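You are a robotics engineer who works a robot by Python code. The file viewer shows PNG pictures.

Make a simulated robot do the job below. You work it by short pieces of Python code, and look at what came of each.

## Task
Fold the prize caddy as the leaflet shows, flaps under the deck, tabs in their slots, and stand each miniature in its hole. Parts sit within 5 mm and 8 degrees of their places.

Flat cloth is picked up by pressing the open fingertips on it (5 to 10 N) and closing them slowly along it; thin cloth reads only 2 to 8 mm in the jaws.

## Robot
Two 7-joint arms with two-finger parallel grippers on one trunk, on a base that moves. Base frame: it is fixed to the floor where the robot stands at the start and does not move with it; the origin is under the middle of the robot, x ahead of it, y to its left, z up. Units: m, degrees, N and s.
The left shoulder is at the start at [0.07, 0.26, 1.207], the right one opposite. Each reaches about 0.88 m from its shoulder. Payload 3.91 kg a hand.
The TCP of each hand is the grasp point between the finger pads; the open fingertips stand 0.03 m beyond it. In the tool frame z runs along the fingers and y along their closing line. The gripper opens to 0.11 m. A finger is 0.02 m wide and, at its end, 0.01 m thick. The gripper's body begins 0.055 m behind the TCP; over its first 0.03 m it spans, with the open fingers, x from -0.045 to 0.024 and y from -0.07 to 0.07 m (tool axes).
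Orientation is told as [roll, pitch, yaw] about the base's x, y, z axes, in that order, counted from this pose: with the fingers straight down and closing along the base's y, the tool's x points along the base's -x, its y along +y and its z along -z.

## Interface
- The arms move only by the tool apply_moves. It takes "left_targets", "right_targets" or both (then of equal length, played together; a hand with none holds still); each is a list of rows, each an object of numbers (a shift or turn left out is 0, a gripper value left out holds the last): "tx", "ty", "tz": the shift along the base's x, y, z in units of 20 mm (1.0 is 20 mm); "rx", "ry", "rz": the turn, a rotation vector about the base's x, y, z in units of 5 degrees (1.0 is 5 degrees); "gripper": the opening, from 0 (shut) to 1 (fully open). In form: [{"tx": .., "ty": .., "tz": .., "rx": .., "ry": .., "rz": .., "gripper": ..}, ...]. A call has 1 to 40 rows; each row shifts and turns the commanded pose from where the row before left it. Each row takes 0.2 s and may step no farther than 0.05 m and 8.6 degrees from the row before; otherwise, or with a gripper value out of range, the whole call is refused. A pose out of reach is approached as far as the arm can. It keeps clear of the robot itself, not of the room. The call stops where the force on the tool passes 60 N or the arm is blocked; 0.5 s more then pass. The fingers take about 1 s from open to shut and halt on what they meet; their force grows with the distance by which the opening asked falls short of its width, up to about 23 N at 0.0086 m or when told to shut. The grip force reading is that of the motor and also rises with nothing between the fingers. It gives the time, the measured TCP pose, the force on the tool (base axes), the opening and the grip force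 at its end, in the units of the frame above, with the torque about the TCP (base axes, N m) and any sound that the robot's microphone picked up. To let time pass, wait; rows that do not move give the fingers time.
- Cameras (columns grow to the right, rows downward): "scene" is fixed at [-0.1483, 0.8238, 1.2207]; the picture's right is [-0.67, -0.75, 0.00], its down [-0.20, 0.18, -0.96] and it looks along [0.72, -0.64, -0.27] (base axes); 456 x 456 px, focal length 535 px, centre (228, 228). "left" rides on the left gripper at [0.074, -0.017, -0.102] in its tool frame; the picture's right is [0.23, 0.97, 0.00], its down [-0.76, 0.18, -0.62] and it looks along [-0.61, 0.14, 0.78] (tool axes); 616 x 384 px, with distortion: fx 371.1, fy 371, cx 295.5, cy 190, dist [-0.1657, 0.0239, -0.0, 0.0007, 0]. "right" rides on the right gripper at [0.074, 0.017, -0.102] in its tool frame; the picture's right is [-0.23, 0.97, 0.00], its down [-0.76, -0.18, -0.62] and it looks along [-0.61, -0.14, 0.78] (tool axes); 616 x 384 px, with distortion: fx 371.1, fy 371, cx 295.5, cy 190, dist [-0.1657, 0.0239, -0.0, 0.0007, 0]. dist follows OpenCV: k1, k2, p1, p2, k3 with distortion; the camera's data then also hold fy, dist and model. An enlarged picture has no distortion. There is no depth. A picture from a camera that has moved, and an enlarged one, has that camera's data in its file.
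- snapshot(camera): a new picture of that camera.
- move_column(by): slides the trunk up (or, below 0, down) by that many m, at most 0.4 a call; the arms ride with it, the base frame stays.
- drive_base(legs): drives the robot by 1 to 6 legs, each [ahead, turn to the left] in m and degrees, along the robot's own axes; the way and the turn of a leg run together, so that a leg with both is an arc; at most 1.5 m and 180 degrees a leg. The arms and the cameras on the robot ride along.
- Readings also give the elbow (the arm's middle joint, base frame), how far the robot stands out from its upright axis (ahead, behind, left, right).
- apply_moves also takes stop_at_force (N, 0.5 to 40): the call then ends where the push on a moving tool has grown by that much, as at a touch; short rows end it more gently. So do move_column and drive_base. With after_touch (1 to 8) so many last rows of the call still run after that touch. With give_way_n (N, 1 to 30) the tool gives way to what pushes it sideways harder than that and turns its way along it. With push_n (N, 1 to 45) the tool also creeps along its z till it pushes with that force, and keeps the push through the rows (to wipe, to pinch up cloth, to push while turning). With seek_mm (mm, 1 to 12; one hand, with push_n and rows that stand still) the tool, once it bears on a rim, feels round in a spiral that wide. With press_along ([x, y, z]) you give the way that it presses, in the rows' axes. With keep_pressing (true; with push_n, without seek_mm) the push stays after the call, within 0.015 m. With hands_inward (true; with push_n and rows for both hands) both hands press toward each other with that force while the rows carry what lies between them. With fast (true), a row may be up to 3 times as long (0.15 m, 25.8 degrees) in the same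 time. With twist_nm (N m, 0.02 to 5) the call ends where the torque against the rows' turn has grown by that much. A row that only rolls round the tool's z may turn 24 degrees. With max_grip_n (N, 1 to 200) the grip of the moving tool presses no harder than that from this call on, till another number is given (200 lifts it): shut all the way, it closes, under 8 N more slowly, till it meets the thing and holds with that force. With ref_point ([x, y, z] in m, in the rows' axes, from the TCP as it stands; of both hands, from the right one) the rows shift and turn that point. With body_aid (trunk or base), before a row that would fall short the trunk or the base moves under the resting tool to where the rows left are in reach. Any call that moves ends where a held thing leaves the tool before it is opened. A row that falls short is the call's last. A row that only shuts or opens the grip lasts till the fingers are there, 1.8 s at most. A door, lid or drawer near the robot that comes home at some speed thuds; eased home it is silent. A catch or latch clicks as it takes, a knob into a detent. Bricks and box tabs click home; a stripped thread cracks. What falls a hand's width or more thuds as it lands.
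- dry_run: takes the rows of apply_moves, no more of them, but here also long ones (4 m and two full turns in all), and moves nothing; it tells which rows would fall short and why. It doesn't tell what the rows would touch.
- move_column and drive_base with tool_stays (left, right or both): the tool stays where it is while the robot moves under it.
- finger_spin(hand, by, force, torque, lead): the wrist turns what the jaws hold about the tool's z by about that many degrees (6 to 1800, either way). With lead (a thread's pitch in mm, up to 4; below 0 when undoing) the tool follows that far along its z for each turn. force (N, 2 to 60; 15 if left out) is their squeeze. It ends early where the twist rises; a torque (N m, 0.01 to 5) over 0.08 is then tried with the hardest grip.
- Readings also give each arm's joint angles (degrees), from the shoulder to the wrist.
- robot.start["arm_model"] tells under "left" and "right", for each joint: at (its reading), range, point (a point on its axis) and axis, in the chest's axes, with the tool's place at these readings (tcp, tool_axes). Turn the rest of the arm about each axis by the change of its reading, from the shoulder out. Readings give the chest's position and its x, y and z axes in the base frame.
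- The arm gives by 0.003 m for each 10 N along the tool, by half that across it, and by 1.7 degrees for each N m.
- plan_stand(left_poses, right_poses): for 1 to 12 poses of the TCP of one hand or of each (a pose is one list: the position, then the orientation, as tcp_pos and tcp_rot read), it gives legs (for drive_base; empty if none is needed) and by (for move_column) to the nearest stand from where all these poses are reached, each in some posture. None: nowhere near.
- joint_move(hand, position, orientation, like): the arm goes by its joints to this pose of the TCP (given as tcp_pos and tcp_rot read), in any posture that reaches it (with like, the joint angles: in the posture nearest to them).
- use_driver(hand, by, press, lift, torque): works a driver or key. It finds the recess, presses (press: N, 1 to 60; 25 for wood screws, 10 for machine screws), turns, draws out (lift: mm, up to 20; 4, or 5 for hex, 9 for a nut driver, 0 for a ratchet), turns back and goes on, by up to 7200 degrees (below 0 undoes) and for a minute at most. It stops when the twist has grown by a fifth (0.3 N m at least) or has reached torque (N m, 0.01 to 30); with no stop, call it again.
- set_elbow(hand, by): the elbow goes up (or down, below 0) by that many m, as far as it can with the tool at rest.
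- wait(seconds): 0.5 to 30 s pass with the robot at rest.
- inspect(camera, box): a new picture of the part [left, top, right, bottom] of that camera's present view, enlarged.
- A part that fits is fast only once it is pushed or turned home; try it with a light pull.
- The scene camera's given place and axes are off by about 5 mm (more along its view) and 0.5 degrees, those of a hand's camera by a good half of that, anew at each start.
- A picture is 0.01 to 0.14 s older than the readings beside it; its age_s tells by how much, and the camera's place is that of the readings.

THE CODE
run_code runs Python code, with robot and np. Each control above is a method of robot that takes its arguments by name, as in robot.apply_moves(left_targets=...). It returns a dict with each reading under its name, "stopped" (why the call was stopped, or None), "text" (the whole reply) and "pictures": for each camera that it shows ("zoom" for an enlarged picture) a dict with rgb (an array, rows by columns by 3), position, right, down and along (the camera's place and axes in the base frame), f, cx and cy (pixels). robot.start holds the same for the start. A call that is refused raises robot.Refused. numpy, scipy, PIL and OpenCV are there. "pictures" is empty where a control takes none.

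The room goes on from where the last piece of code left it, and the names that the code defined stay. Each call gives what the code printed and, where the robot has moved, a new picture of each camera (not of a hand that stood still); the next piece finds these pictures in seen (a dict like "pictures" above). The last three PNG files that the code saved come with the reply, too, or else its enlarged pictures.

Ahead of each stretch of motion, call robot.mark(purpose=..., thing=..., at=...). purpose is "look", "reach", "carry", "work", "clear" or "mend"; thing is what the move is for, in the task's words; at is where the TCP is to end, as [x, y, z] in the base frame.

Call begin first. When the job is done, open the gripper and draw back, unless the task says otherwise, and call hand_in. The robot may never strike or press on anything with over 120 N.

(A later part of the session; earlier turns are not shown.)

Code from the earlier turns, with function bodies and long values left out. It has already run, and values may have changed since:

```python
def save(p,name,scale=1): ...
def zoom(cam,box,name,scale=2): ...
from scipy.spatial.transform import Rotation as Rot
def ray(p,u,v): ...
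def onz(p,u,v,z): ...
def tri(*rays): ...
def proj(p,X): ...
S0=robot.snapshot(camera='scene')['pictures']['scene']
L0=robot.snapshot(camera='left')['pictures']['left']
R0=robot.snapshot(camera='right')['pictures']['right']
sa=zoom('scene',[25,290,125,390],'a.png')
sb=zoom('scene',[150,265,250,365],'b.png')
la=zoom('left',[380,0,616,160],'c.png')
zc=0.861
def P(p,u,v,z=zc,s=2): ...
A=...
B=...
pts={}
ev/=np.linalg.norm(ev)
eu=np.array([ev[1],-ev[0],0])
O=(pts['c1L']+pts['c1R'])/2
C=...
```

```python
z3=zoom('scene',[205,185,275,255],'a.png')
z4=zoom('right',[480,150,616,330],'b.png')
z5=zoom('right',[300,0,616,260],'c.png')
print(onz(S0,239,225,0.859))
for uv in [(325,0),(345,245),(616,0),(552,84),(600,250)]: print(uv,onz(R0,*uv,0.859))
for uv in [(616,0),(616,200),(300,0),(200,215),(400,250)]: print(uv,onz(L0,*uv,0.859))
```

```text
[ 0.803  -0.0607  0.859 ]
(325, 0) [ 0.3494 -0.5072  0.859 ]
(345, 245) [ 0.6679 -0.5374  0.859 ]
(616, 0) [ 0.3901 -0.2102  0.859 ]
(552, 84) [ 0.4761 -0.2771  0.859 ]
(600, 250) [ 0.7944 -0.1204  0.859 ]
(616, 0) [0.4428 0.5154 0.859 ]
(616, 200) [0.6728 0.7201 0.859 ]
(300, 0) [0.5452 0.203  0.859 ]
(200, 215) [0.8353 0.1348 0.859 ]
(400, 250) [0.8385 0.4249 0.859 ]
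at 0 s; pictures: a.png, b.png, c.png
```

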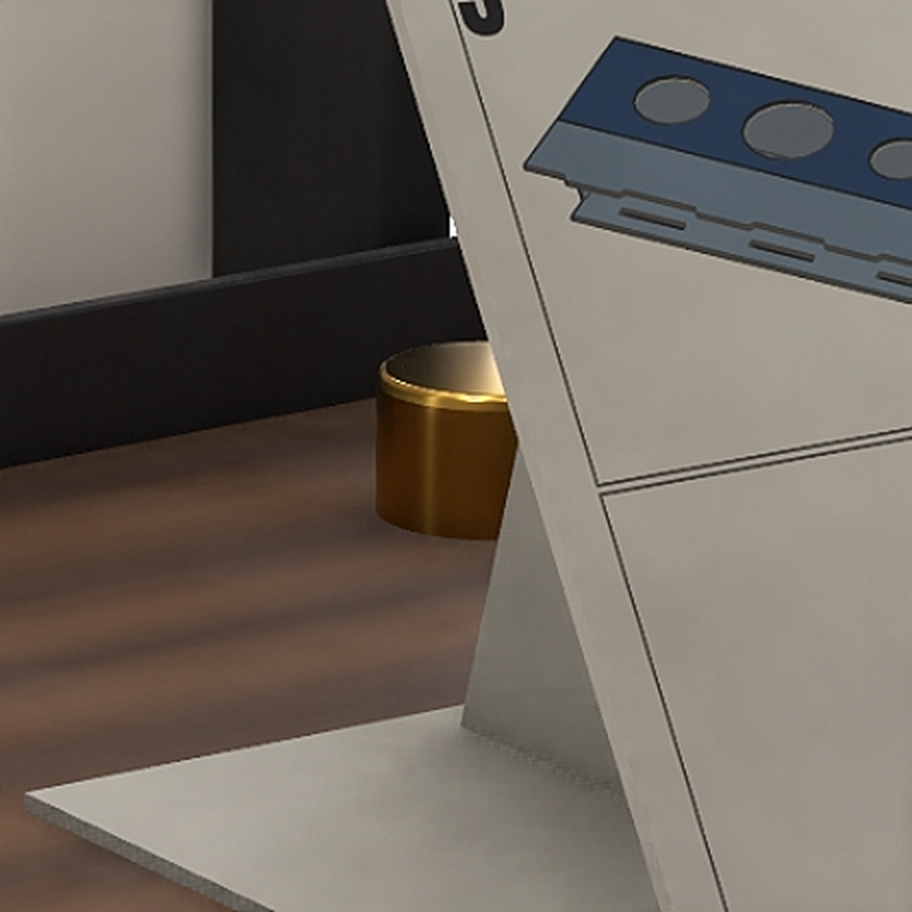

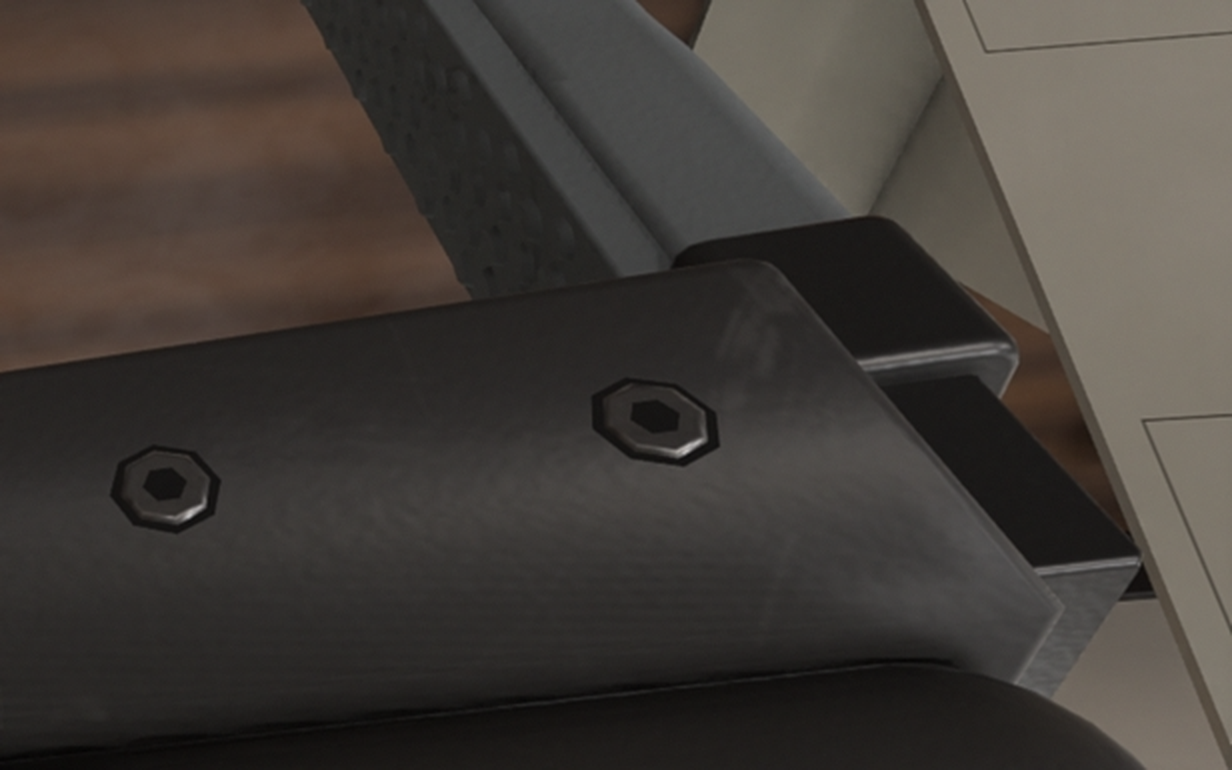

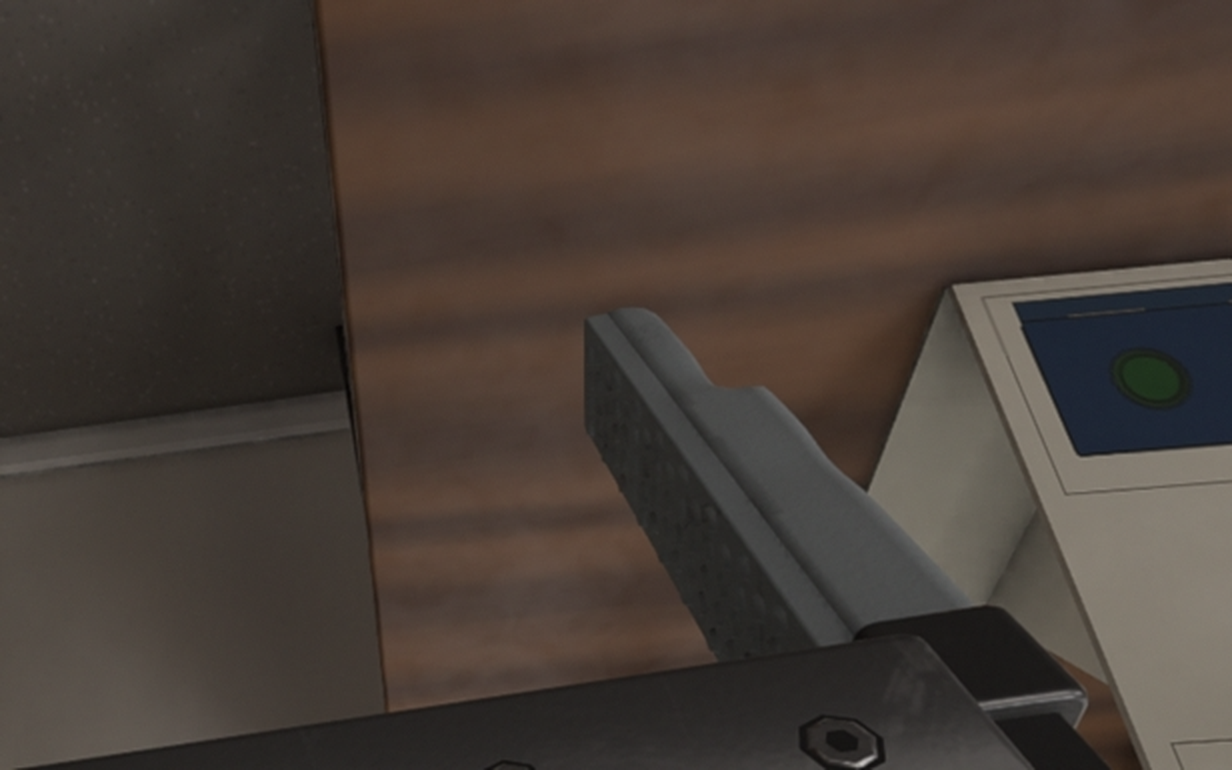

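```python
from scipy.optimize import least_squares
AM=robot.start['arm_model']
R_0=np.diag([-1.,1,-1])
def rpy2R(rpy): return Rot.from_euler('xyz',rpy,degrees=True).as_matrix()@R_0
def R2rpy(R): return Rot.from_matrix(R@R_0).as_euler('xyz',degrees=True)
def rv(axis,deg):
    a=np.array(axis,float); a=a/np.linalg.norm(a); t=np.radians(deg)
    K=np.array([[0,-a[2],a[1]],[a[2],0,-a[0]],[-a[1],a[0],0]]); return np.eye(3)+np.sin(t)*K+(1-np.cos(t))*K@K
def fk(h,q):
    m=AM[h];R=np.eye(3);t=np.zeros(3);P_=[];A_=[]
    for i in range(7):
        p=np.array(m['point'][i]);P_.append(R@p+t);A_.append(R@np.array(m['axis'][i]))
        Ri=rv(m['axis'][i],q[i]-m['at'][i]); t=t+R@(p-Ri@p); R=R@Ri
    return R@np.array(m['tcp'])+t,R@np.array(m['tool_axes']).T,np.array(P_),np.array(A_)
def ik(h,pos,R,q0,chest,it=60,center=0.0):
    cp,cyaw=chest;Rc=rv([0,0,1],cyaw);p=Rc.T@(np.array(pos)-cp);Rt=Rc.T@R
    rg=np.array(AM[h]['range']);q=np.array(q0,float);mid=rg.mean(1);half=(rg[:,1]-rg[:,0])/2
    for k in range(it):
        x,Rx,P_,A_=fk(h,q)
        e=np.r_[p-x,0.3*Rot.from_matrix(Rt@Rx.T).as_rotvec()]
        J=np.r_[np.cross(A_,x-P_).T,0.3*A_.T]
        Jp=J.T@np.linalg.inv(J@J.T+1e-5*np.eye(6))
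        s=(q-mid)/half
        dq=Jp@e+(np.eye(7)-Jp@J)@(-center*s**7)*(k<it-8)
        dq=np.degrees(dq);dq*=min(1,15/max(1e-9,abs(dq).max()))
        q=np.clip(q+dq,rg[:,0],rg[:,1])
    return q,np.linalg.norm(e),Rc@P_[3]+cp,float(np.min(np.minimum(q-rg[:,0],rg[:,1]-q)))
Z=np.array([0,0,1.])
O=np.array([0.4875,0.434,0.859]); yawB=-12.1
def frame(y): 
    return np.array([np.cos(np.radians(y)),np.sin(np.radians(y)),0]),np.array([-np.sin(np.radians(y)),np.cos(np.radians(y)),0])
eu,ev=frame(yawB)
def W(u,v,z): return O+(eu*u+ev*v+Z*z)/1000
def U(p): p=np.array(p)-O; return np.round(np.array([p@eu,p@ev,p[2]])*1000,1)
def ori(yaw,lv=0,lu=0):
    # yaw relative to blank; lv: top of the hand leans to +v; lu: top leans to +u
    return rv(ev,lu)@rv(eu,-lv)@rv(Z,yawB+yaw)@R_0
def tip2tcp(tip,R,off=(0,0,0.03)): return np.array(tip)-R@np.array(off)
# leaflet top
n=np.cross(np.array([0.533,0.1345,0])-np.array([0.4637,-0.249,0]),Z)
for x in (0.58,0.62,0.66):
    o,d=ray(S0,218,125); print('leaf top',o+d*(x-o[0])/d[0])
test={'left':[((-31,165,0),(-90,-12,0)),((-31,90,35),(-90,0,0)),((-31,30,2),(-90,35,0)),((-55,0,2),(0,0,-55)),((150,0,0),(-90,0,-10)),((-31,45,15),(-90,20,0))],
      'right':[((-31,-165,0),(90,12,0)),((-31,-90,35),(90,0,0)),((-31,-30,2),(90,-35,0)),((150,0,0),(90,0,-10)),((0,0,100),(90,0,0)),((-31,-45,15),(90,-20,0))]}
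for name,ch in {'A':(np.array([0.05,0.33,1.25]),0),'A2':(np.array([0.05,0.33,1.35]),0),'B':(np.array([0.08,0.12,1.3]),25),'C':(np.array([0.03,0.3,1.3]),15)}.items():
    print(name)
    for h in test:
        q=np.array(robot.start[h+'_joint angles'])
        for t,o in test[h]:
            R=ori(*o);q,e,el,mg=ik(h,tip2tcp(W(*t),R),R,q,ch,center=0.3)
            print(' ',h,t,o,np.round(q),round(e,4),el,round(mg))
```

```text
leaf top [0.58   0.1988 1.1371]
leaf top [0.62   0.1645 1.1325]
leaf top [0.66   0.1302 1.1279]
A
  left (-31, 165, 0) (-90, -12, 0) [  96.   27. -124.  117.  -72.  -12.   76.] 0.0 [0.4676 0.7415 1.2688] 12
  left (-31, 90, 35) (-90, 0, 0) [  98.   28. -116.  122.  -67.   -6.   79.] 0.0 [0.4659 0.7429 1.2831] 17
  left (-31, 30, 2) (-90, 35, 0) [ 70.  46. -91. 114. -53.   3.  50.] 0.0 [0.389  0.8388 1.1504] 30
  left (-55, 0, 2) (0, 0, -55) [-22.   1. -40. 138.  51. -51. -39.] 0.0 [0.003  0.5789 0.889 ] 6
  left (150, 0, 0) (-90, 0, -10) [  32.   -7.  -25.   88.   14. -111.  -89.] 0.0 [0.3409 0.5283 0.9477] 4
  left (-31, 45, 15) (-90, 20, 0) [  15.   -6.   -5.  123.   20. -115. -108.] 0.1679 [0.2486 0.549  0.8953] 0
  right (-31, -165, 0) (90, 12, 0) [-66. 147.  60. 127. -63.  -5. 139.] 0.3248 [ 0.4294 -0.1137  1.3707] 0
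  right (-31, -90, 35) (90, 0, 0) [-66. 147.  64. 126. -58.  -8. 138.] 0.3287 [ 0.4291 -0.1127  1.373 ] 0
  right (-31, -30, 2) (90, -35, 0) [-66. 147.  49. 130. -13. -37. 106.] 0.3271 [ 0.4296 -0.1165  1.3657] 0
  right (150, 0, 0) (90, 0, -10) [-66. 147.  60. 100. -57.  -8. 119.] 0.4496 [ 0.4294 -0.1136  1.3708] 0
  right (0, 0, 100) (90, 0, 0) [-66. 147.  71. 115. -61.   4. 135.] 0.3789 [ 0.4284 -0.1115  1.3764] 0
  right (-31, -45, 15) (90, -20, 0) [-66. 147.  58. 128. -39. -26. 127.] 0.3278 [ 0.4295 -0.114   1.37  ] 0
A2
  left (-31, 165, 0) (-90, -12, 0) [  79.   28. -119.  104.  -71.  -22.   66.] 0.0 [0.4588 0.7414 1.2699] 13
  left (-31, 90, 35) (-90, 0, 0) [  81.   28. -113.  111.  -67.  -17.   69.] 0.0 [0.4618 0.742  1.2851] 17
  left (-31, 30, 2) (-90, 35, 0) [ 56.  42. -89. 100. -50.  -0.  36.] 0.0 [0.3731 0.818  1.1823] 34
  left (-55, 0, 2) (0, 0, -55) [-11.  21. -58. 119.  51. -39.  -4.] 0.0 [0.0663 0.6996 0.9904] 25
  left (150, 0, 0) (-90, 0, -10) [ 31.  -9.  -9.  70. -54. -93. -36.] 0.0 [0.3382 0.5288 1.0457] 14
  left (-31, 45, 15) (-90, 20, 0) [   7.  -10.   -1.  109.   20. -115. -117.] 0.0355 [0.193  0.5262 0.9831] 0
  right (-31, -165, 0) (90, 12, 0) [-66. 147.  51. 125. -58. -18. 139.] 0.4089 [ 0.4296 -0.1158  1.4667] 0
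  right (-31, -90, 35) (90, 0, 0) [-66. 147.  55. 126. -52. -21. 137.] 0.406 [ 0.4296 -0.1147  1.4686] 0
  right (-31, -30, 2) (90, -35, 0) [-66. 147.  39. 128.   6. -46.  89.] 0.4345 [ 0.4292 -0.1198  1.4614] 0
  right (150, 0, 0) (90, 0, -10) [-66. 147.  54. 101. -50. -18. 120.] 0.5195 [ 0.4296 -0.1151  1.468 ] 0
  right (0, 0, 100) (90, 0, 0) [-66. 147.  63. 116. -55.  -8. 136.] 0.4337 [ 0.4292 -0.1129  1.4724] 0
  right (-31, -45, 15) (90, -20, 0) [-66. 147.  49. 127. -28. -38. 118.] 0.4164 [ 0.4296 -0.1165  1.4656] 0
B
  left (-31, 165, 0) (-90, -12, 0) [  85.   24. -113.   83.  -69.  -13.   23.] 0.0 [0.3008 0.6508 1.2536] 15
  left (-31, 90, 35) (-90, 0, 0) [  89.   24. -113.   92.  -67.   -2.   31.] 0.0 [0.3014 0.6537 1.2838] 17
  left (-31, 30, 2) (-90, 35, 0) [  77.   27. -105.   74.  -61.   29.   11.] 0.0 [0.2784 0.6616 1.2118] 23
  left (-55, 0, 2) (0, 0, -55) [ 24.  50. -74. 121.   7. -39.  47.] 0.0 [0.0271 0.6788 1.0591] 23
  left (150, 0, 0) (-90, 0, -10) [  78.   -0. -101.   54.  -65.   -6.   18.] 0.0 [0.3819 0.5109 1.2173] 19
  left (-31, 45, 15) (-90, 20, 0) [  82.   28. -106.   85.  -63.   13.   21.] 0.0 [0.2823 0.6659 1.2413] 21
  right (-31, -165, 0) (90, 12, 0) [-66. 147.  57. 121. -56.  -5. 160.] 0.3904 [ 0.6117 -0.1222  1.4195] 0
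  right (-31, -90, 35) (90, 0, 0) [-66. 147.  61. 119. -54. -11. 159.] 0.3982 [ 0.6112 -0.1215  1.4213] 0
  right (-31, -30, 2) (90, -35, 0) [-66. 147.  50. 129. -25. -60. 140.] 0.4504 [ 0.6126 -0.124   1.4161] 0
  right (150, 0, 0) (90, 0, -10) [-66. 147.  55.  92. -54.  -6. 135.] 0.462 [ 0.612  -0.1228  1.4183] 0
  right (0, 0, 100) (90, 0, 0) [-66. 147.  66. 105. -57.   3. 150.] 0.4221 [ 0.6104 -0.1208  1.4237] 0
  right (-31, -45, 15) (90, -20, 0) [-66. 147.  57. 125. -45. -38. 156.] 0.4285 [ 0.6118 -0.1223  1.4193] 0
C
  left (-31, 165, 0) (-90, -12, 0) [  87.   12. -119.   90.  -70.  -10.   52.] 0.0 [0.3783 0.7168 1.2661] 14
  left (-31, 90, 35) (-90, 0, 0) [  90.   12. -114.   97.  -66.   -3.   57.] 0.0 [0.379  0.7186 1.2866] 18
  left (-31, 30, 2) (-90, 35, 0) [ 71.  24. -96.  86. -56.  13.  33.] 0.0 [0.3229 0.7785 1.1788] 28
  left (-55, 0, 2) (0, 0, -55) [ 11.  23. -74. 120.  45. -55.   5.] 0.0 [0.0721 0.7076 0.9489] 24
  left (150, 0, 0) (-90, 0, -10) [ 69. -14. -73.  34. -72. -31.  10.] 0.0 [0.389  0.5439 1.1789] 9
  left (-31, 45, 15) (-90, 20, 0) [  79.   20. -102.   93.  -60.    3.   44.] 0.0 [0.349  0.7603 1.2224] 24
  right (-31, -165, 0) (90, 12, 0) [-66. 147.  50. 125. -57. -10. 141.] 0.289 [ 0.5121 -0.0326  1.4163] 0
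  right (-31, -90, 35) (90, 0, 0) [-66. 147.  55. 124. -52. -12. 140.] 0.2832 [ 0.5118 -0.0314  1.4185] 0
  right (-31, -30, 2) (90, -35, 0) [-66. 147.  37. 128.   1. -44. 102.] 0.3127 [ 0.5127 -0.037   1.4107] 0
  right (150, 0, 0) (90, 0, -10) [-66. 147.  51.  94. -50.  -7. 118.] 0.3778 [ 0.5121 -0.0325  1.4166] 0
  right (0, 0, 100) (90, 0, 0) [-66. 147.  63. 111. -57.   2. 135.] 0.3094 [ 0.5109 -0.0297  1.4223] 0
  right (-31, -45, 15) (90, -20, 0) [-66. 147.  48. 126. -31. -32. 127.] 0.2939 [ 0.5123 -0.0333  1.4153] 0
at 0 s; pictures: none, as the robot has not moved
```

```python
rng=np.random.default_rng(0)
def best_ik(h,pos,R,ch,n=14):
    rg=np.array(AM[h]['range']);out=[]
    for i in range(n):
        q,e,el,mg=ik(h,pos,R,rng.uniform(rg[:,0],rg[:,1])*0.7,ch,it=70,center=0.3)
        if e<1e-3: out.append((round(mg),np.round(q),el))
    return sorted(out,key=lambda a:-a[0])
for name,ch in {'A':(np.array([0.0,0.33,1.35]),0),'B':(np.array([0.08,0.12,1.33]),25)}.items():
    print(name)
    for t,o in test['right']:
        R=ori(*o);print(t,o,best_ik('right',tip2tcp(W(*t),R),R,ch,8)[:2])
```

```text
A
(-31, -165, 0) (90, 12, 0) [(12, array([  80.,   -6., -120.,   85.,  -72.,   -5.,  105.]), array([0.4341, 0.138 , 1.2677])), (12, array([  80.,   -6., -120.,   85.,  -72.,   -5.,  105.]), array([0.4341, 0.138 , 1.2677]))]
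(-31, -90, 35) (90, 0, 0) [(16, array([  81.,   -6., -112.,   86.,  -68.,   -7.,  104.]), array([0.437 , 0.1371, 1.2811]))]
(-31, -30, 2) (90, -35, 0) [(37, array([ 54.,  14., -88.,  91., -44., -26.,  66.]), array([0.3733, 0.0114, 1.1297])), (31, array([ 45.,  12., -72.,  90., -53., -32.,  57.]), array([0.3402, 0.0174, 1.0889]))]
(150, 0, 0) (90, 0, -10) []
(0, 0, 100) (90, 0, 0) [(4, array([  88.,  -19., -112.,   64.,  -70.,    8.,   97.]), array([0.4176, 0.2208, 1.3295])), (4, array([  88.,  -19., -112.,   64.,  -70.,    8.,   97.]), array([0.4176, 0.2208, 1.3295]))]
(-31, -45, 15) (90, -20, 0) [(26, array([ 67.,   5., -97.,  89., -58., -23.,  87.]), array([0.417 , 0.0657, 1.1966])), (25, array([ 66.,   5., -96.,  89., -59., -24.,  86.]), array([0.4151, 0.0649, 1.1924]))]
B
(-31, -165, 0) (90, 12, 0) [(11, array([  80.,  -11., -117.,   87.,  -73.,    0.,  136.]), array([0.536 , 0.1555, 1.2543])), (11, array([  80.,  -11., -117.,   87.,  -73.,    0.,  136.]), array([0.536 , 0.1555, 1.2543]))]
(-31, -90, 35) (90, 0, 0) [(12, array([  83.,  -11., -110.,   85.,  -70.,   -6.,  133.]), array([0.5384, 0.1575, 1.2717])), (12, array([  83.,  -11., -110.,   85.,  -70.,   -6.,  133.]), array([0.5384, 0.1575, 1.2717]))]
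(-31, -30, 2) (90, -35, 0) [(30, array([ 42.,   7., -72.,  94., -49., -54.,  79.]), array([0.4965, 0.007 , 1.054 ])), (30, array([ 43.,   7., -74.,  95., -49., -53.,  81.]), array([0.5029, 0.0086, 1.0603]))]
(150, 0, 0) (90, 0, -10) [(7, array([ 56., -16., -36.,  29., -52., -75.,  33.]), array([0.4836, 0.1574, 1.152 ])), (7, array([ 52., -16., -31.,  35., -45., -82.,  24.]), array([0.4741, 0.1495, 1.1305]))]
(0, 0, 100) (90, 0, 0) [(2, array([  90.,  -21., -111.,   59.,  -71.,   11.,  119.]), array([0.4953, 0.2062, 1.3214])), (2, array([  90.,  -21., -111.,   59.,  -71.,   11.,  119.]), array([0.4953, 0.2062, 1.3214]))]
(-31, -45, 15) (90, -20, 0) [(19, array([ 68.,  -1., -97.,  90., -65., -33., 120.]), array([0.5524, 0.0976, 1.1859])), (9, array([ 16., -14., -47.,  93.,  39., -95., -42.]), array([0.311 , 0.0673, 0.9877]))]
at 0 s; pictures: none, as the robot has not moved
```

```python
for name,ch in {'D':(np.array([0.04,0.44,1.33]),-3)}.items():
    print(name)
    for h in test:
        for t,o in test[h]:
            R=ori(*o);q,e,el,mg=ik(h,tip2tcp(W(*t),R),R,[70,20,-100,95,-60,-10,70],ch,center=0.3)
            print(' ',h,t,o,np.round(q),round(e,4),el,round(mg))
last=robot.start
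def cur(h): return np.array(last[h+'_tcp_pos']),rpy2R(last[h+'_tcp_rot'])
def mkrows(start,wps,ns):
    p,R=start;rows=[]
    for w,n in zip(wps,ns):
        p2,R2=w[0],w[1];g=w[2] if len(w)>2 else None
        d=(np.array(p2)-p)/n/0.02;r=np.degrees(Rot.from_matrix(R2@R.T).as_rotvec())/n/5
        for i in range(n):
            row=dict(zip(['tx','ty','tz','rx','ry','rz'],map(float,np.r_[d,r])))
            if g is not None: row['gripper']=float(g)
            rows.append(row)
        p,R=np.array(p2),R2
    return rows
def counts(start,wps,step,astep):
    p,R=start;ns=[]
    st=step if hasattr(step,'__len__') else [step]*len(wps)
    for w,s in zip(wps,st):
        ns.append(max(1,int(np.ceil(np.linalg.norm(np.array(w[0])-p)/s-1e-6)),int(np.ceil(np.degrees(Rot.from_matrix(w[1]@R.T).magnitude())/astep-1e-6))));p,R=np.array(w[0]),w[1]
    return np.array(ns)
CMD={h:cur(h) for h in ('left','right')}
def plan(left=None,right=None,step=0.03,astep=7.5):
    d={h:w for h,w in (('left',left),('right',right)) if w}
    ns=np.max([counts(CMD[h],w,step,astep) for h,w in d.items()],axis=0)
    return {h+'_targets':mkrows(CMD[h],w,ns) for h,w in d.items()},d
def tip(h): p,R=cur(h); return p+R[:,2]*0.03
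def show(r=None):
    r=r or last
    print('t',r['time'],'stopped',r['stopped'],{k:v for k,v in r.items() if k not in robot.start and k!='pictures'})
    for h in ('left','right'):
        F=np.array(r[h+'_contact_force'])
        print(' ',h,'tip',U(tip(h)),'tcp',r[h+'_tcp_pos'],'rot',r[h+'_tcp_rot'],'Fuvz',np.round([F@eu,F@ev,F[2]],1),'T',r[h+'_torque'],'open',r[h+'_opening'],r[h+'_grip_force'],'cmd-meas',np.round((CMD[h][0]-cur(h)[0])*1000,1),'q',r[h+'_joint angles'])
def sync(*hs):
    for h in hs or ('left','right'): CMD[h]=cur(h)
def go(left=None,right=None,step=0.03,astep=7.5,quiet=False,**kw):
    global last
    a,d=plan(left,right,step,astep)
    last=robot.apply_moves(**a,**kw)
    for h,w in d.items():
        CMD[h]=(np.array(w[-1][0]),w[-1][1])
        if last['stopped'] or 'push_n' in kw: sync(h)
    if not quiet: show()
    return last
def dry(left=None,right=None,step=0.03,astep=7.5):
    a,d=plan(left,right,step,astep); r=robot.dry_run(**a); print(len(list(a.values())[0]),'rows:',r['text'])
def do(r):
    global last
    last=r; sync(); show(); print(r['robot x, y, heading'],r['chest position'],r['stands out']); return r
dry(left=[((0.45,0.12,1.12),rpy2R([0,0,-98]),0.2)])
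```

```text
D
  left (-31, 165, 0) (-90, -12, 0) [  84.   13. -122.  103.  -71.  -15.   81.] 0.0 [0.4963 0.7388 1.2729] 13
  left (-31, 90, 35) (-90, 0, 0) [  85.   14. -115.  107.  -66.  -12.   83.] 0.0 [0.4981 0.74   1.2873] 18
  left (-31, 30, 2) (-90, 35, 0) [ 58.  31. -88. 101. -51.  -7.  48.] 0.0 [0.4206 0.8513 1.152 ] 33
  left (-55, 0, 2) (0, 0, -55) [  56.    7. -122.  115.  -32. -103.  147.] 0.0 [0.4286 0.7033 1.1044] 12
  left (150, 0, 0) (-90, 0, -10) [  74.   -6. -101.   53.  -67.  -15.   49.] 0.0 [0.4766 0.6085 1.2223] 17
  left (-31, 45, 15) (-90, 20, 0) [ 70.  25. -99. 105. -58. -14.  64.] 0.0 [0.4635 0.8103 1.2059] 26
  right (-31, -165, 0) (90, 12, 0) [  83.    6. -123.  106.  -71.  -11.  110.] 0.0 [0.4695 0.143  1.2705] 13
  right (-31, -90, 35) (90, 0, 0) [  85.    7. -115.  108.  -67.  -12.  109.] 0.0 [0.4715 0.1418 1.2859] 17
  right (-31, -30, 2) (90, -35, 0) [ 52.  28. -85. 108. -47. -27.  65.] 0.0 [0.3648 0.0123 1.1183] 36
  right (150, 0, 0) (90, 0, -10) [  75.   -7. -103.   52.  -68.  -14.   68.] 0.0 [0.4571 0.2321 1.2265] 16
  right (0, 0, 100) (90, 0, 0) [  94.   -5. -113.   95.  -67.    3.  109.] 0.0 [0.4731 0.2181 1.3473] 17
  right (-31, -45, 15) (90, -20, 0) [ 69.  19. -99. 109. -59. -26.  89.] 0.0 [0.4315 0.0642 1.1924] 25
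14 rows: every row is in reach
at 0 s; pictures: scene
```

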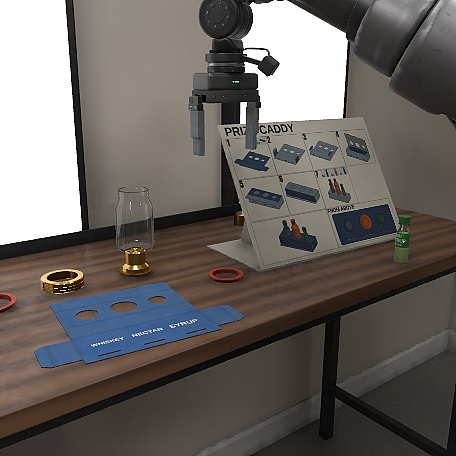

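```python
robot.mark(purpose='reach',thing='prize caddy',at=[0.49,0.6,1.25])
do(robot.move_column(by=0.13))
go(left=[((0.45,0.12,CMD['left'][0][2]),rpy2R([0,0,-98]),0.18)])
Lv1=last['pictures']['left']
do(robot.drive_base(legs=[[0,84]]))
Lv2=last['pictures'].get('left');Rv2=last['pictures'].get('right')
print(last['text'])
```

```text
t 2.1 stopped None {}
  left tip [ 114.5 -212.1  361.9] tcp [0.555, 0.2026, 1.2509] rot [0.0, 0.0, 0.0] Fuvz [-0.4 -0.3  0.5] T [-0.02, -0.01, 0.02] open 0.11 0.0 cmd-meas [0. 0. 0.] q [121.5, 22.2, -109.8, 89.6, -83.5, 29.0, 154.0]
  right tip [  74.  -975.3  353.2] tcp [0.3554, -0.5351, 1.2422] rot [0.0, 0.0, 0.0] Fuvz [-0.2  0.6 -0.3] T [0.05, 0.03, 0.01] open 0.1098 0.0 cmd-meas [0. 0. 0.] q [-3.8, 128.7, -2.7, 117.0, -64.1, 30.7, 124.6]
[0.0009, -0.0022, -0.1] [0.0005, 0.0003, 1.3365] [0.606, 0.284, 0.452, 0.637]
t 5.5 stopped None {"left joints allow a turn about the tool's z of": [270.0, -80.0]}
  left tip [  28.4 -315.5  361.7] tcp [0.4491, 0.1196, 1.2507] rot [0.1, -0.1, -98.1] Fuvz [-0.9 -0.5  1. ] T [0.03, 0.02, 0.0] open 0.0199 0.1 cmd-meas [0.9 0.4 0.2] q [133.0, 16.6, -114.5, 114.8, -62.4, 32.5, 89.3]
  right tip [  72.4 -975.2  354.4] tcp [0.3539, -0.5347, 1.2434] rot [0.0, 0.0, 0.0] Fuvz [ 0.   0.  -0.4] T [-0.01, 0.0, 0.03] open 0.1098 0.0 cmd-meas [ 1.5 -0.4 -1.2] q [-3.7, 128.9, -2.7, 117.0, -64.2, 30.8, 124.6]
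Traceback (most recent call last):
  File "code12", line 5, in <module>
    Lv1=last['pictures']['left']
        ~~~~~~~~~~~~~~~~^^^^^^^^
KeyError: 'left'
at 5 s; pictures: scene, right, left
```

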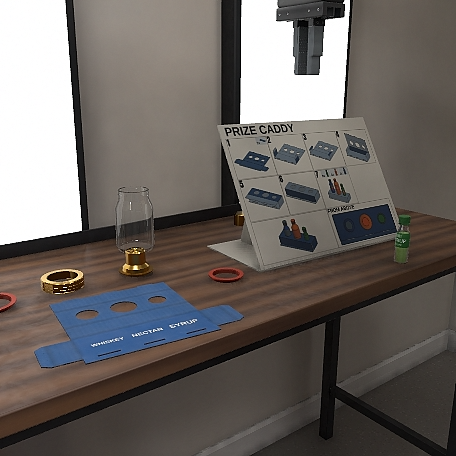

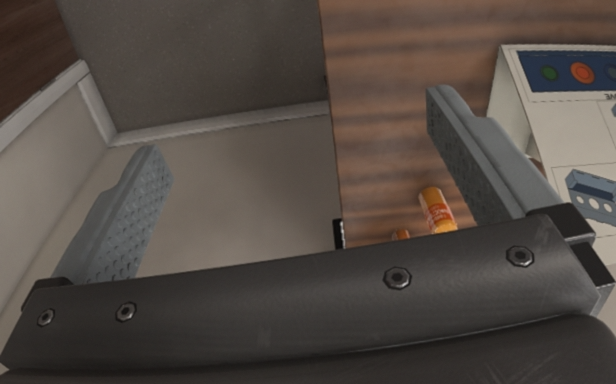

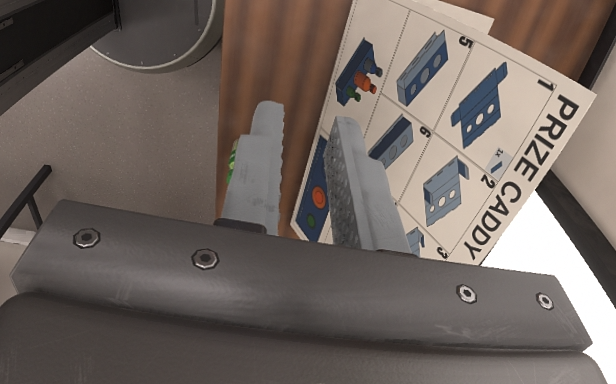

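```python
Lv1=seen['left'];Rv1=seen['right']
zb1=zoom('right',[320,160,480,260],'a.png')
zl=zoom('left',[290,0,600,260],'b.png')
for uv in [(431,197),(401,238),(338,225)]: print(onz(Rv1,*uv,0.859))
for uv in [(223,0),(218,200)]: print('edge',onz(Lv1,*uv,0.859))
for uv in [(222,30),(150,71),(92,45)]: print('base',onz(Lv1,*uv,0.25))
```

```text
[ 0.7284 -0.3788  0.859 ]
[ 0.8191 -0.436   0.859 ]
[ 0.7564 -0.5482  0.859 ]
edge [0.3615 0.0994 0.859 ]
edge [ 0.3462 -0.2298  0.859 ]
base [ 0.2586 -0.1048  0.25  ]
base [ 0.0281 -0.2435  0.25  ]
base [-0.1519 -0.1633  0.25  ]
at 5 s; pictures: a.png, b.png
```

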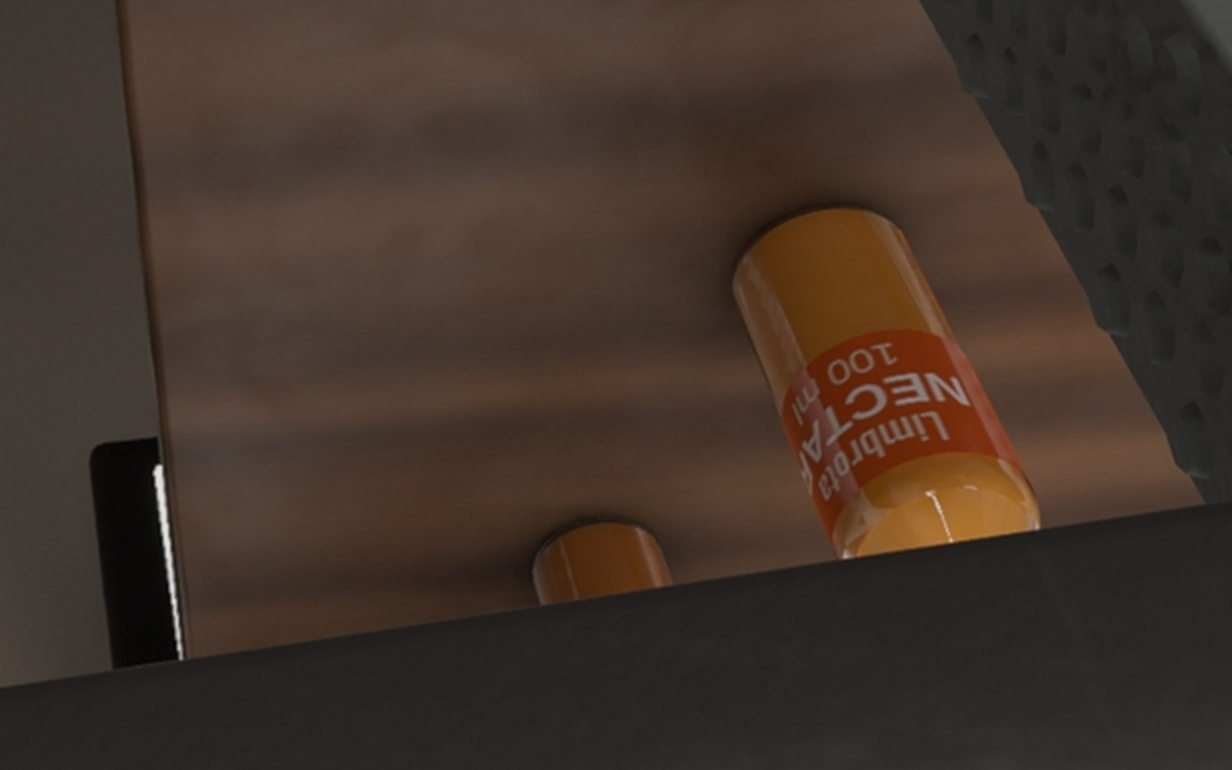

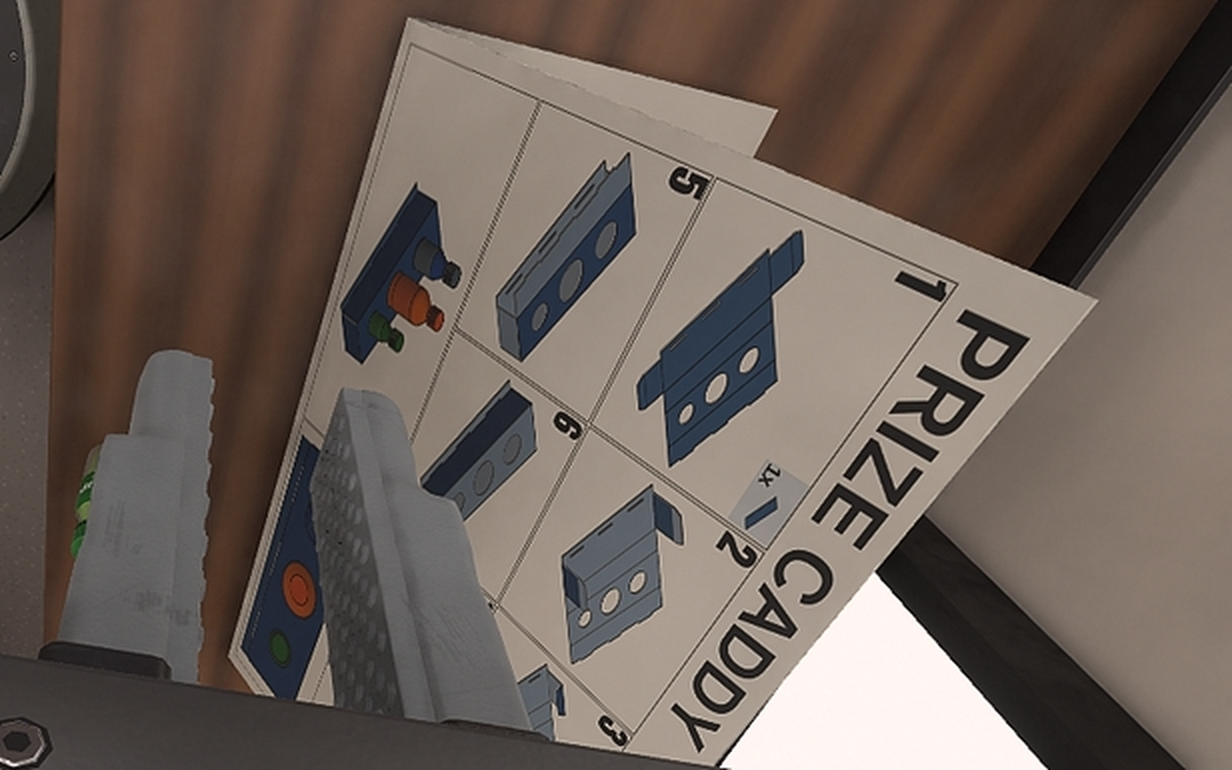

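```python
def snap(c): return robot.snapshot(camera=c)['pictures'][c]
print('leaf top',tri(ray(S0,218,125),ray(zl,1098/2,299/2)))
do(robot.drive_base(legs=[[0,84]]))
```

```text
leaf top (array([0.6683, 0.124 , 1.1273]), [0.0007643786895427655, 0.0007643786895426514])
t 9.5 stopped None {}
  left tip [-548.9  -90.2  361.6] tcp [-0.0682, 0.4609, 1.2506] rot [0.0, -0.1, -14.4] Fuvz [-0.4  0.4  0.4] T [-0.02, 0.01, 0.02] open 0.0199 0.0 cmd-meas [0. 0. 0.] q [132.9, 16.6, -114.5, 114.6, -62.4, 32.6, 89.2]
  right tip [ 111.4 -120.9  353.1] tcp [0.5711, 0.2924, 1.2421] rot [0.0, 0.0, 83.4] Fuvz [-0.2  0.4  0.4] T [0.02, 0.0, 0.06] open 0.1098 0.0 cmd-meas [0. 0. 0.] q [-3.7, 128.8, -2.7, 117.1, -64.2, 30.7, 124.6]
[-0.0003, 0.0013, 83.7] [0.0008, 0.0005, 1.336] [0.509, 0.284, 0.409, 0.638]
at 10 s; pictures: scene, right, left
```

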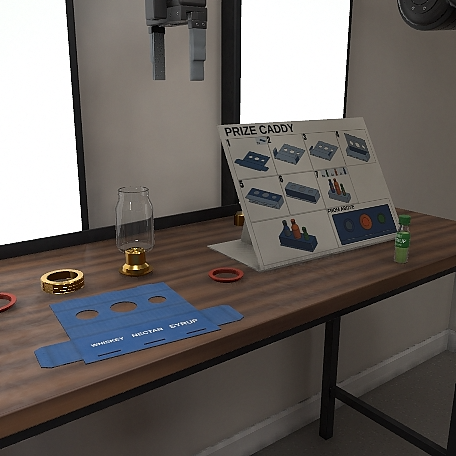

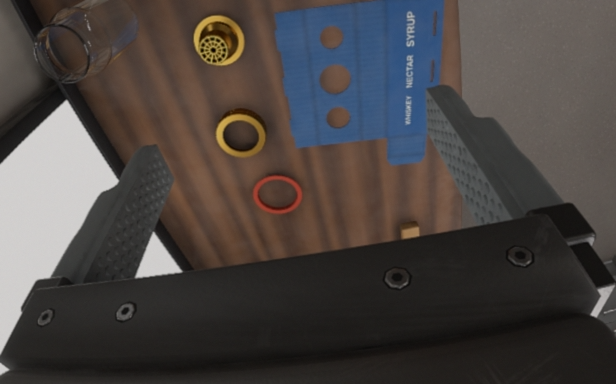

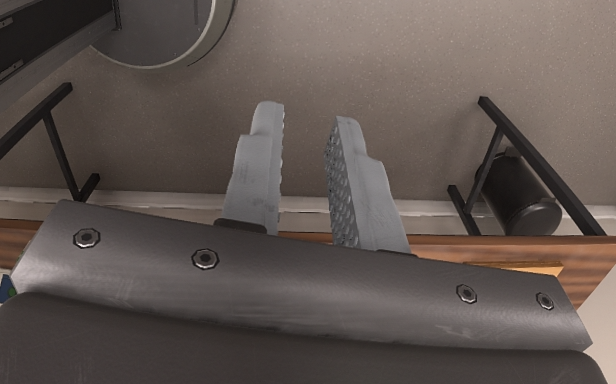

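```python
Rv2=seen['right'];Lv2=seen['left']
rz2=zoom('right',[240,0,480,180],'a.png')
print(onz(Rv2,410,238,0.859))
do(robot.drive_base(legs=[[0.44,0],[0,-87]]))
```

```text
[0.5105 0.7672 0.859 ]
t 15.9 stopped None {}
  left tip [ -4.9  94.4 360.3] tcp [0.5025, 0.5274, 1.2493] rot [0.0, -0.2, -100.2] Fuvz [-0.2 -0.   0.2] T [0.0, 0.0, -0.01] open 0.0199 0.0 cmd-meas [0. 0. 0.] q [132.8, 16.5, -114.5, 114.6, -62.5, 32.5, 89.3]
  right tip [  12.2 -565.4  354.6] tcp [0.3809, -0.1214, 1.2436] rot [0.0, -0.1, -2.3] Fuvz [-0.7  0.3 -1.2] T [0.02, -0.02, 0.01] open 0.1098 0.1 cmd-meas [0. 0. 0.] q [-3.7, 128.8, -2.6, 117.2, -64.2, 30.7, 124.7]
[0.0428, 0.4258, -2.1] [0.0477, 0.4274, 1.3358] [0.509, 0.284, 0.41, 0.636]
at 16 s; pictures: scene, right, left, a.png
```

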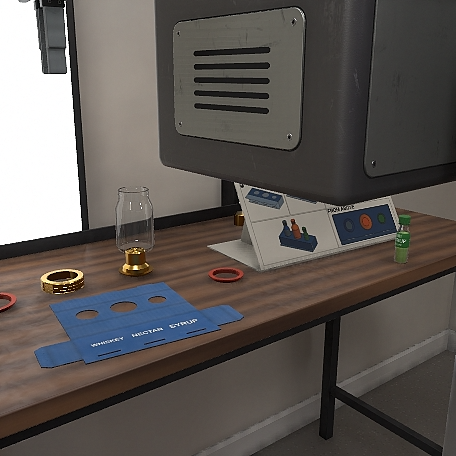

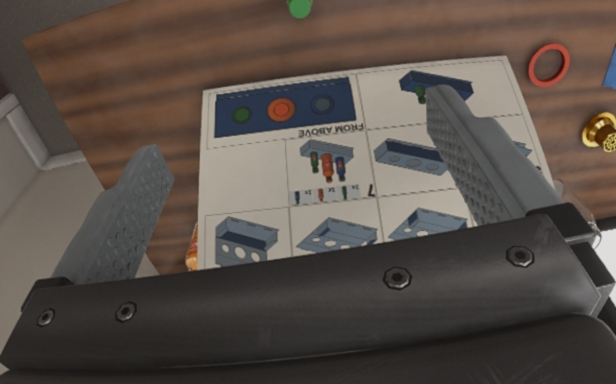

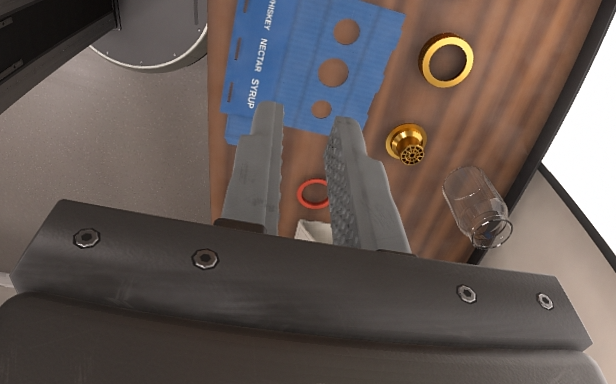

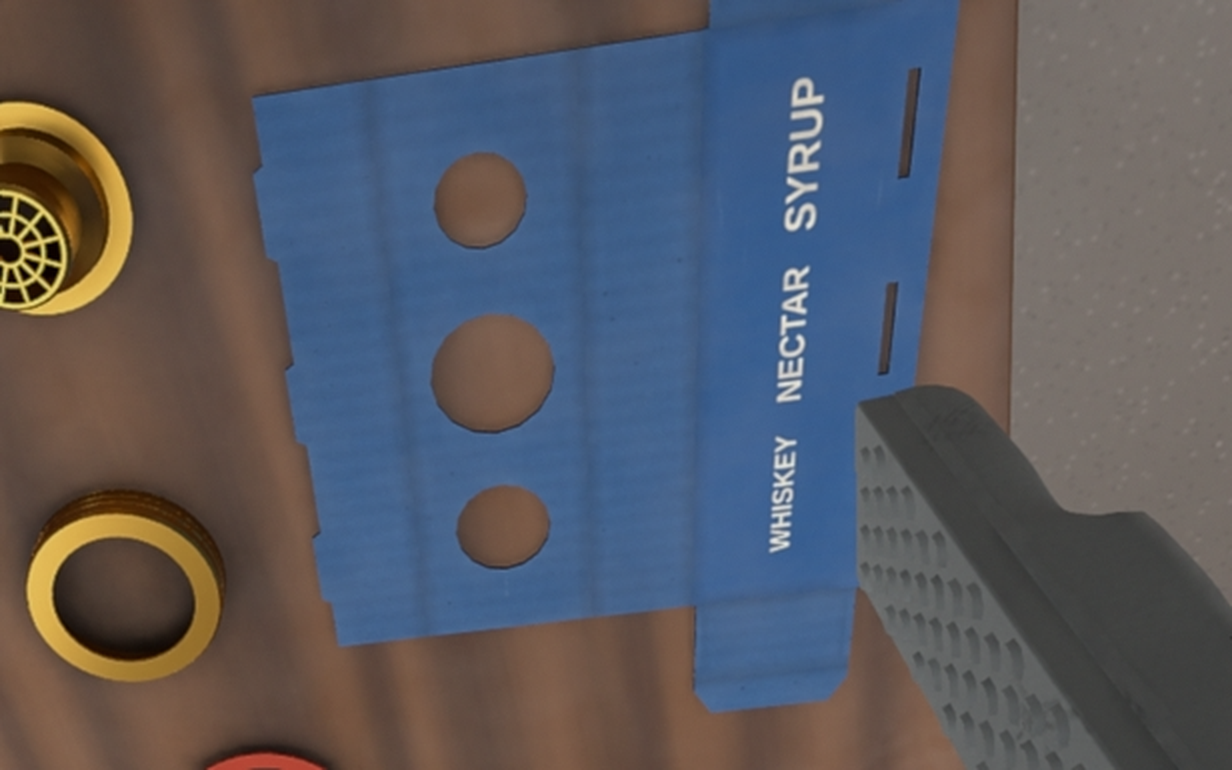

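```python
Rv3=seen['right'];Lv3=seen['left']
rzg=zoom('right',[260,0,340,50],'c.png')
D={'farR':(252,97),'farL':(340,646),'c1R':(709,28),'c1L':(695,605),'c2R':(575,50),'c2L':(590,616),'c3R':(368,80),'c3L':(428,636),'wallL_back':(694,689),'tipL_back':(712,713),'tipL_front':(829,701),'wallL_front':(848,674),'slotR_b':(911,69),'slotR_c':(921,68),'slotR_a':(899,179),'slotR_d':(910,177),'hs':(480,200),'hm':(493,373),'hl':(503,526),'hs_a':(434,203),'hs_b':(527,197),'hm_a':(431,378),'hm_b':(555,370),'hl_a':(457,531),'hl_b':(550,522),'tab':(253,173),'tabbase':(261,166),'front':(958,5),'front2':(917,380),'tedge':(1016,5),'tedge2':(1010,400)}
for k,v in D.items(): print(k,U(P(rz2,*v)))
ch=(np.array(last['chest position']),-2.1)
R=ori(90,-12);tgt=tip2tcp(W(-31,-190,300),R)
q,e,el,mg=ik('right',tgt,R,[90,20,-110,105,-60,-10,90],ch,center=0.3);print(tgt,R2rpy(R),q,e,el,mg)
```

```text
farR [142.6 -96.7   2. ]
farL [141.1 103.8   2. ]
c1R [  3.3 -97.6   2. ]
c1L [  2.6 103.2   2. ]
c2R [ 43.4 -96.8   2. ]
c2L [ 42.9 102.9   2. ]
c3R [106.6 -96.8   2. ]
c3L [106.2 103.7   2. ]
wallL_back [  2.  142.5   2. ]
tipL_back [ -5.6 155.4   2. ]
tipL_front [-52.6 155.6   2. ]
wallL_front [-59.  143.2   2. ]
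slotR_b [-58.1 -78.3   2. ]
slotR_c [-61.1 -78.2   2. ]
slotR_a [-58.1 -46.3   2. ]
slotR_d [-61.5 -46.4   2. ]
hs [ 74.9 -57.2   2. ]
hm [74.3  0.7  2. ]
hl [74.3 59.8  2. ]
hs_a [ 89.7 -58.2   2. ]
hs_b [ 59.9 -56.2   2. ]
hm_a [95.8 -0.3  2. ]
hm_b [53.   2.4  2. ]
hl_a [91.4 59.6  2. ]
hl_b [56.9 60.4  2. ]
tab [146.  -74.8   2. ]
tabbase [143.1 -76.5   2. ]
front [-70.  -94.2   2. ]
front2 [-71.8  22.3   2. ]
tedge [-87.1 -91.9   2. ]
tedge2 [-105.    33.9    2. ]
[0.4161 0.2486 1.1883] [  0.  -12.   77.9] [ 121.7779   34.9922 -104.9391  139.9989  -61.2423   14.1363  117.8653] 3.0592192799588753e-16 [ 0.383  -0.0377  1.5014] 4.001071595847861
at 16 s; pictures: c.png
```

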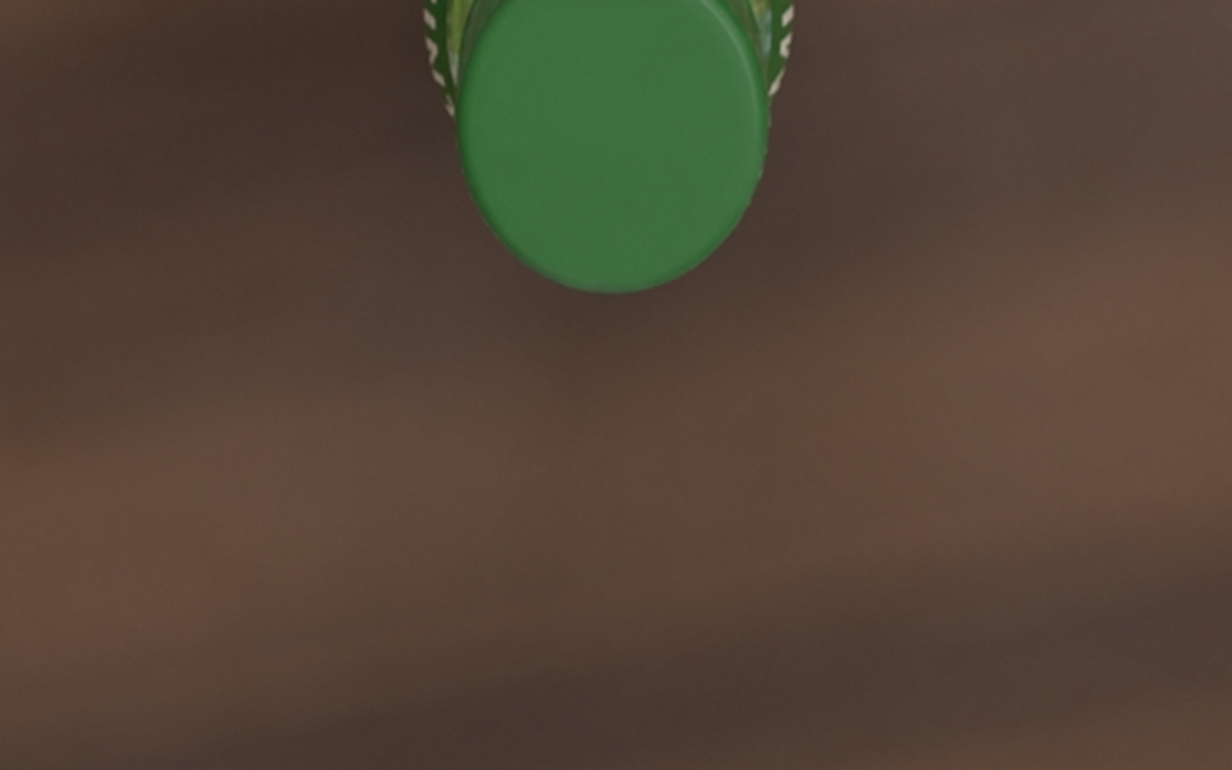

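```python
O=np.array([0.4895,0.4355,0.859])
def pose(t,o,g=None,off=(0,0,0.03)):
    R=ori(*o);p=tip2tcp(W(*t),R,off)
    return (p,R) if g is None else (p,R,g)
dry(right=[pose((-31,-120,280),(90,-12),0.18),pose((-31,-15,60),(90,-12))],left=[pose((-31,175,250),(-90,0)),pose((-31,175,60),(-90,-8))])
for z in (300,270):
    p,R=pose((-20,-120,z),(90,-5))
    print(p,R2rpy(R),ik('right',p,R,[90,20,-110,105,-60,-10,90],ch,center=0.3))
```

```text
24 rows: right hand would fall short: row 13, 14, 15, 16, 17, 18, 19, 20, 21, 22, 23, 24 (row 13: joint 1, 2 at its end (1 is at the shoulder); short by 0.006 m and 1.0 degrees; another posture of the arm reaches the last pose; with body_aid the robot looks for a place from which the rows are in reach)
[0.4442 0.3198 1.1889] [-0.  -5.  77.9] (array([ 122.0842,   17.5715, -105.9408,  127.3017,  -62.1533,   18.2775,  121.2501]), np.float64(3.904884090928695e-16), array([0.4223, 0.0676, 1.5251]), 16.698253527433465)
[0.4442 0.3198 1.1589] [-0.  -5.  77.9] (array([ 118.0463,   16.8458, -107.2548,  127.8089,  -62.2818,   13.4034,  121.2874]), np.float64(5.631484141708626e-17), array([0.4362, 0.0716, 1.5021]), 16.191092857093025)
at 16 s; pictures: scene
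```

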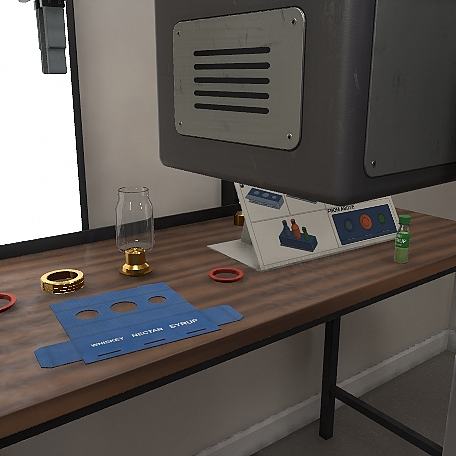

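```python
p,R=pose((-20,-120,300),(90,-5))
robot.mark(purpose='reach',thing='prize caddy',at=[float(x) for x in pose((-31,-15,2),(90,-12))[0]])
do(robot.joint_move(hand='right',position=[float(x) for x in p],orientation=[float(x) for x in R2rpy(R)],like=[122,17.5,-106,127,-62,18,121]))
dry(right=[pose((-31,-15,40),(90,-12),0.18)],left=[pose((-31,175,40),(-90,-8))])
```

```text
t 20.7 stopped None {}
  left tip [ -6.6  92.7 360.3] tcp [0.5025, 0.5276, 1.2493] rot [0.0, -0.2, -100.1] Fuvz [0.2 0.  0.7] T [0.02, -0.02, 0.02] open 0.0199 0.1 cmd-meas [0. 0. 0.] q [132.8, 16.5, -114.5, 114.7, -62.5, 32.4, 89.3]
  right tip [ -18.8 -120.2  299.5] tcp [0.4454, 0.3195, 1.1884] rot [-0.1, -4.8, 78.1] Fuvz [-0.4  0.2 -0.3] T [-0.03, 0.02, 0.02] open 0.1098 0.1 cmd-meas [0. 0. 0.] q [122.9, 16.7, -107.4, 126.8, -60.8, 18.3, 120.9]
[0.0428, 0.4258, -2.1] [0.0477, 0.4272, 1.3362] [0.509, 0.284, 0.41, 0.414]
12 rows: every row is in reach
at 21 s; pictures: scene, right
```

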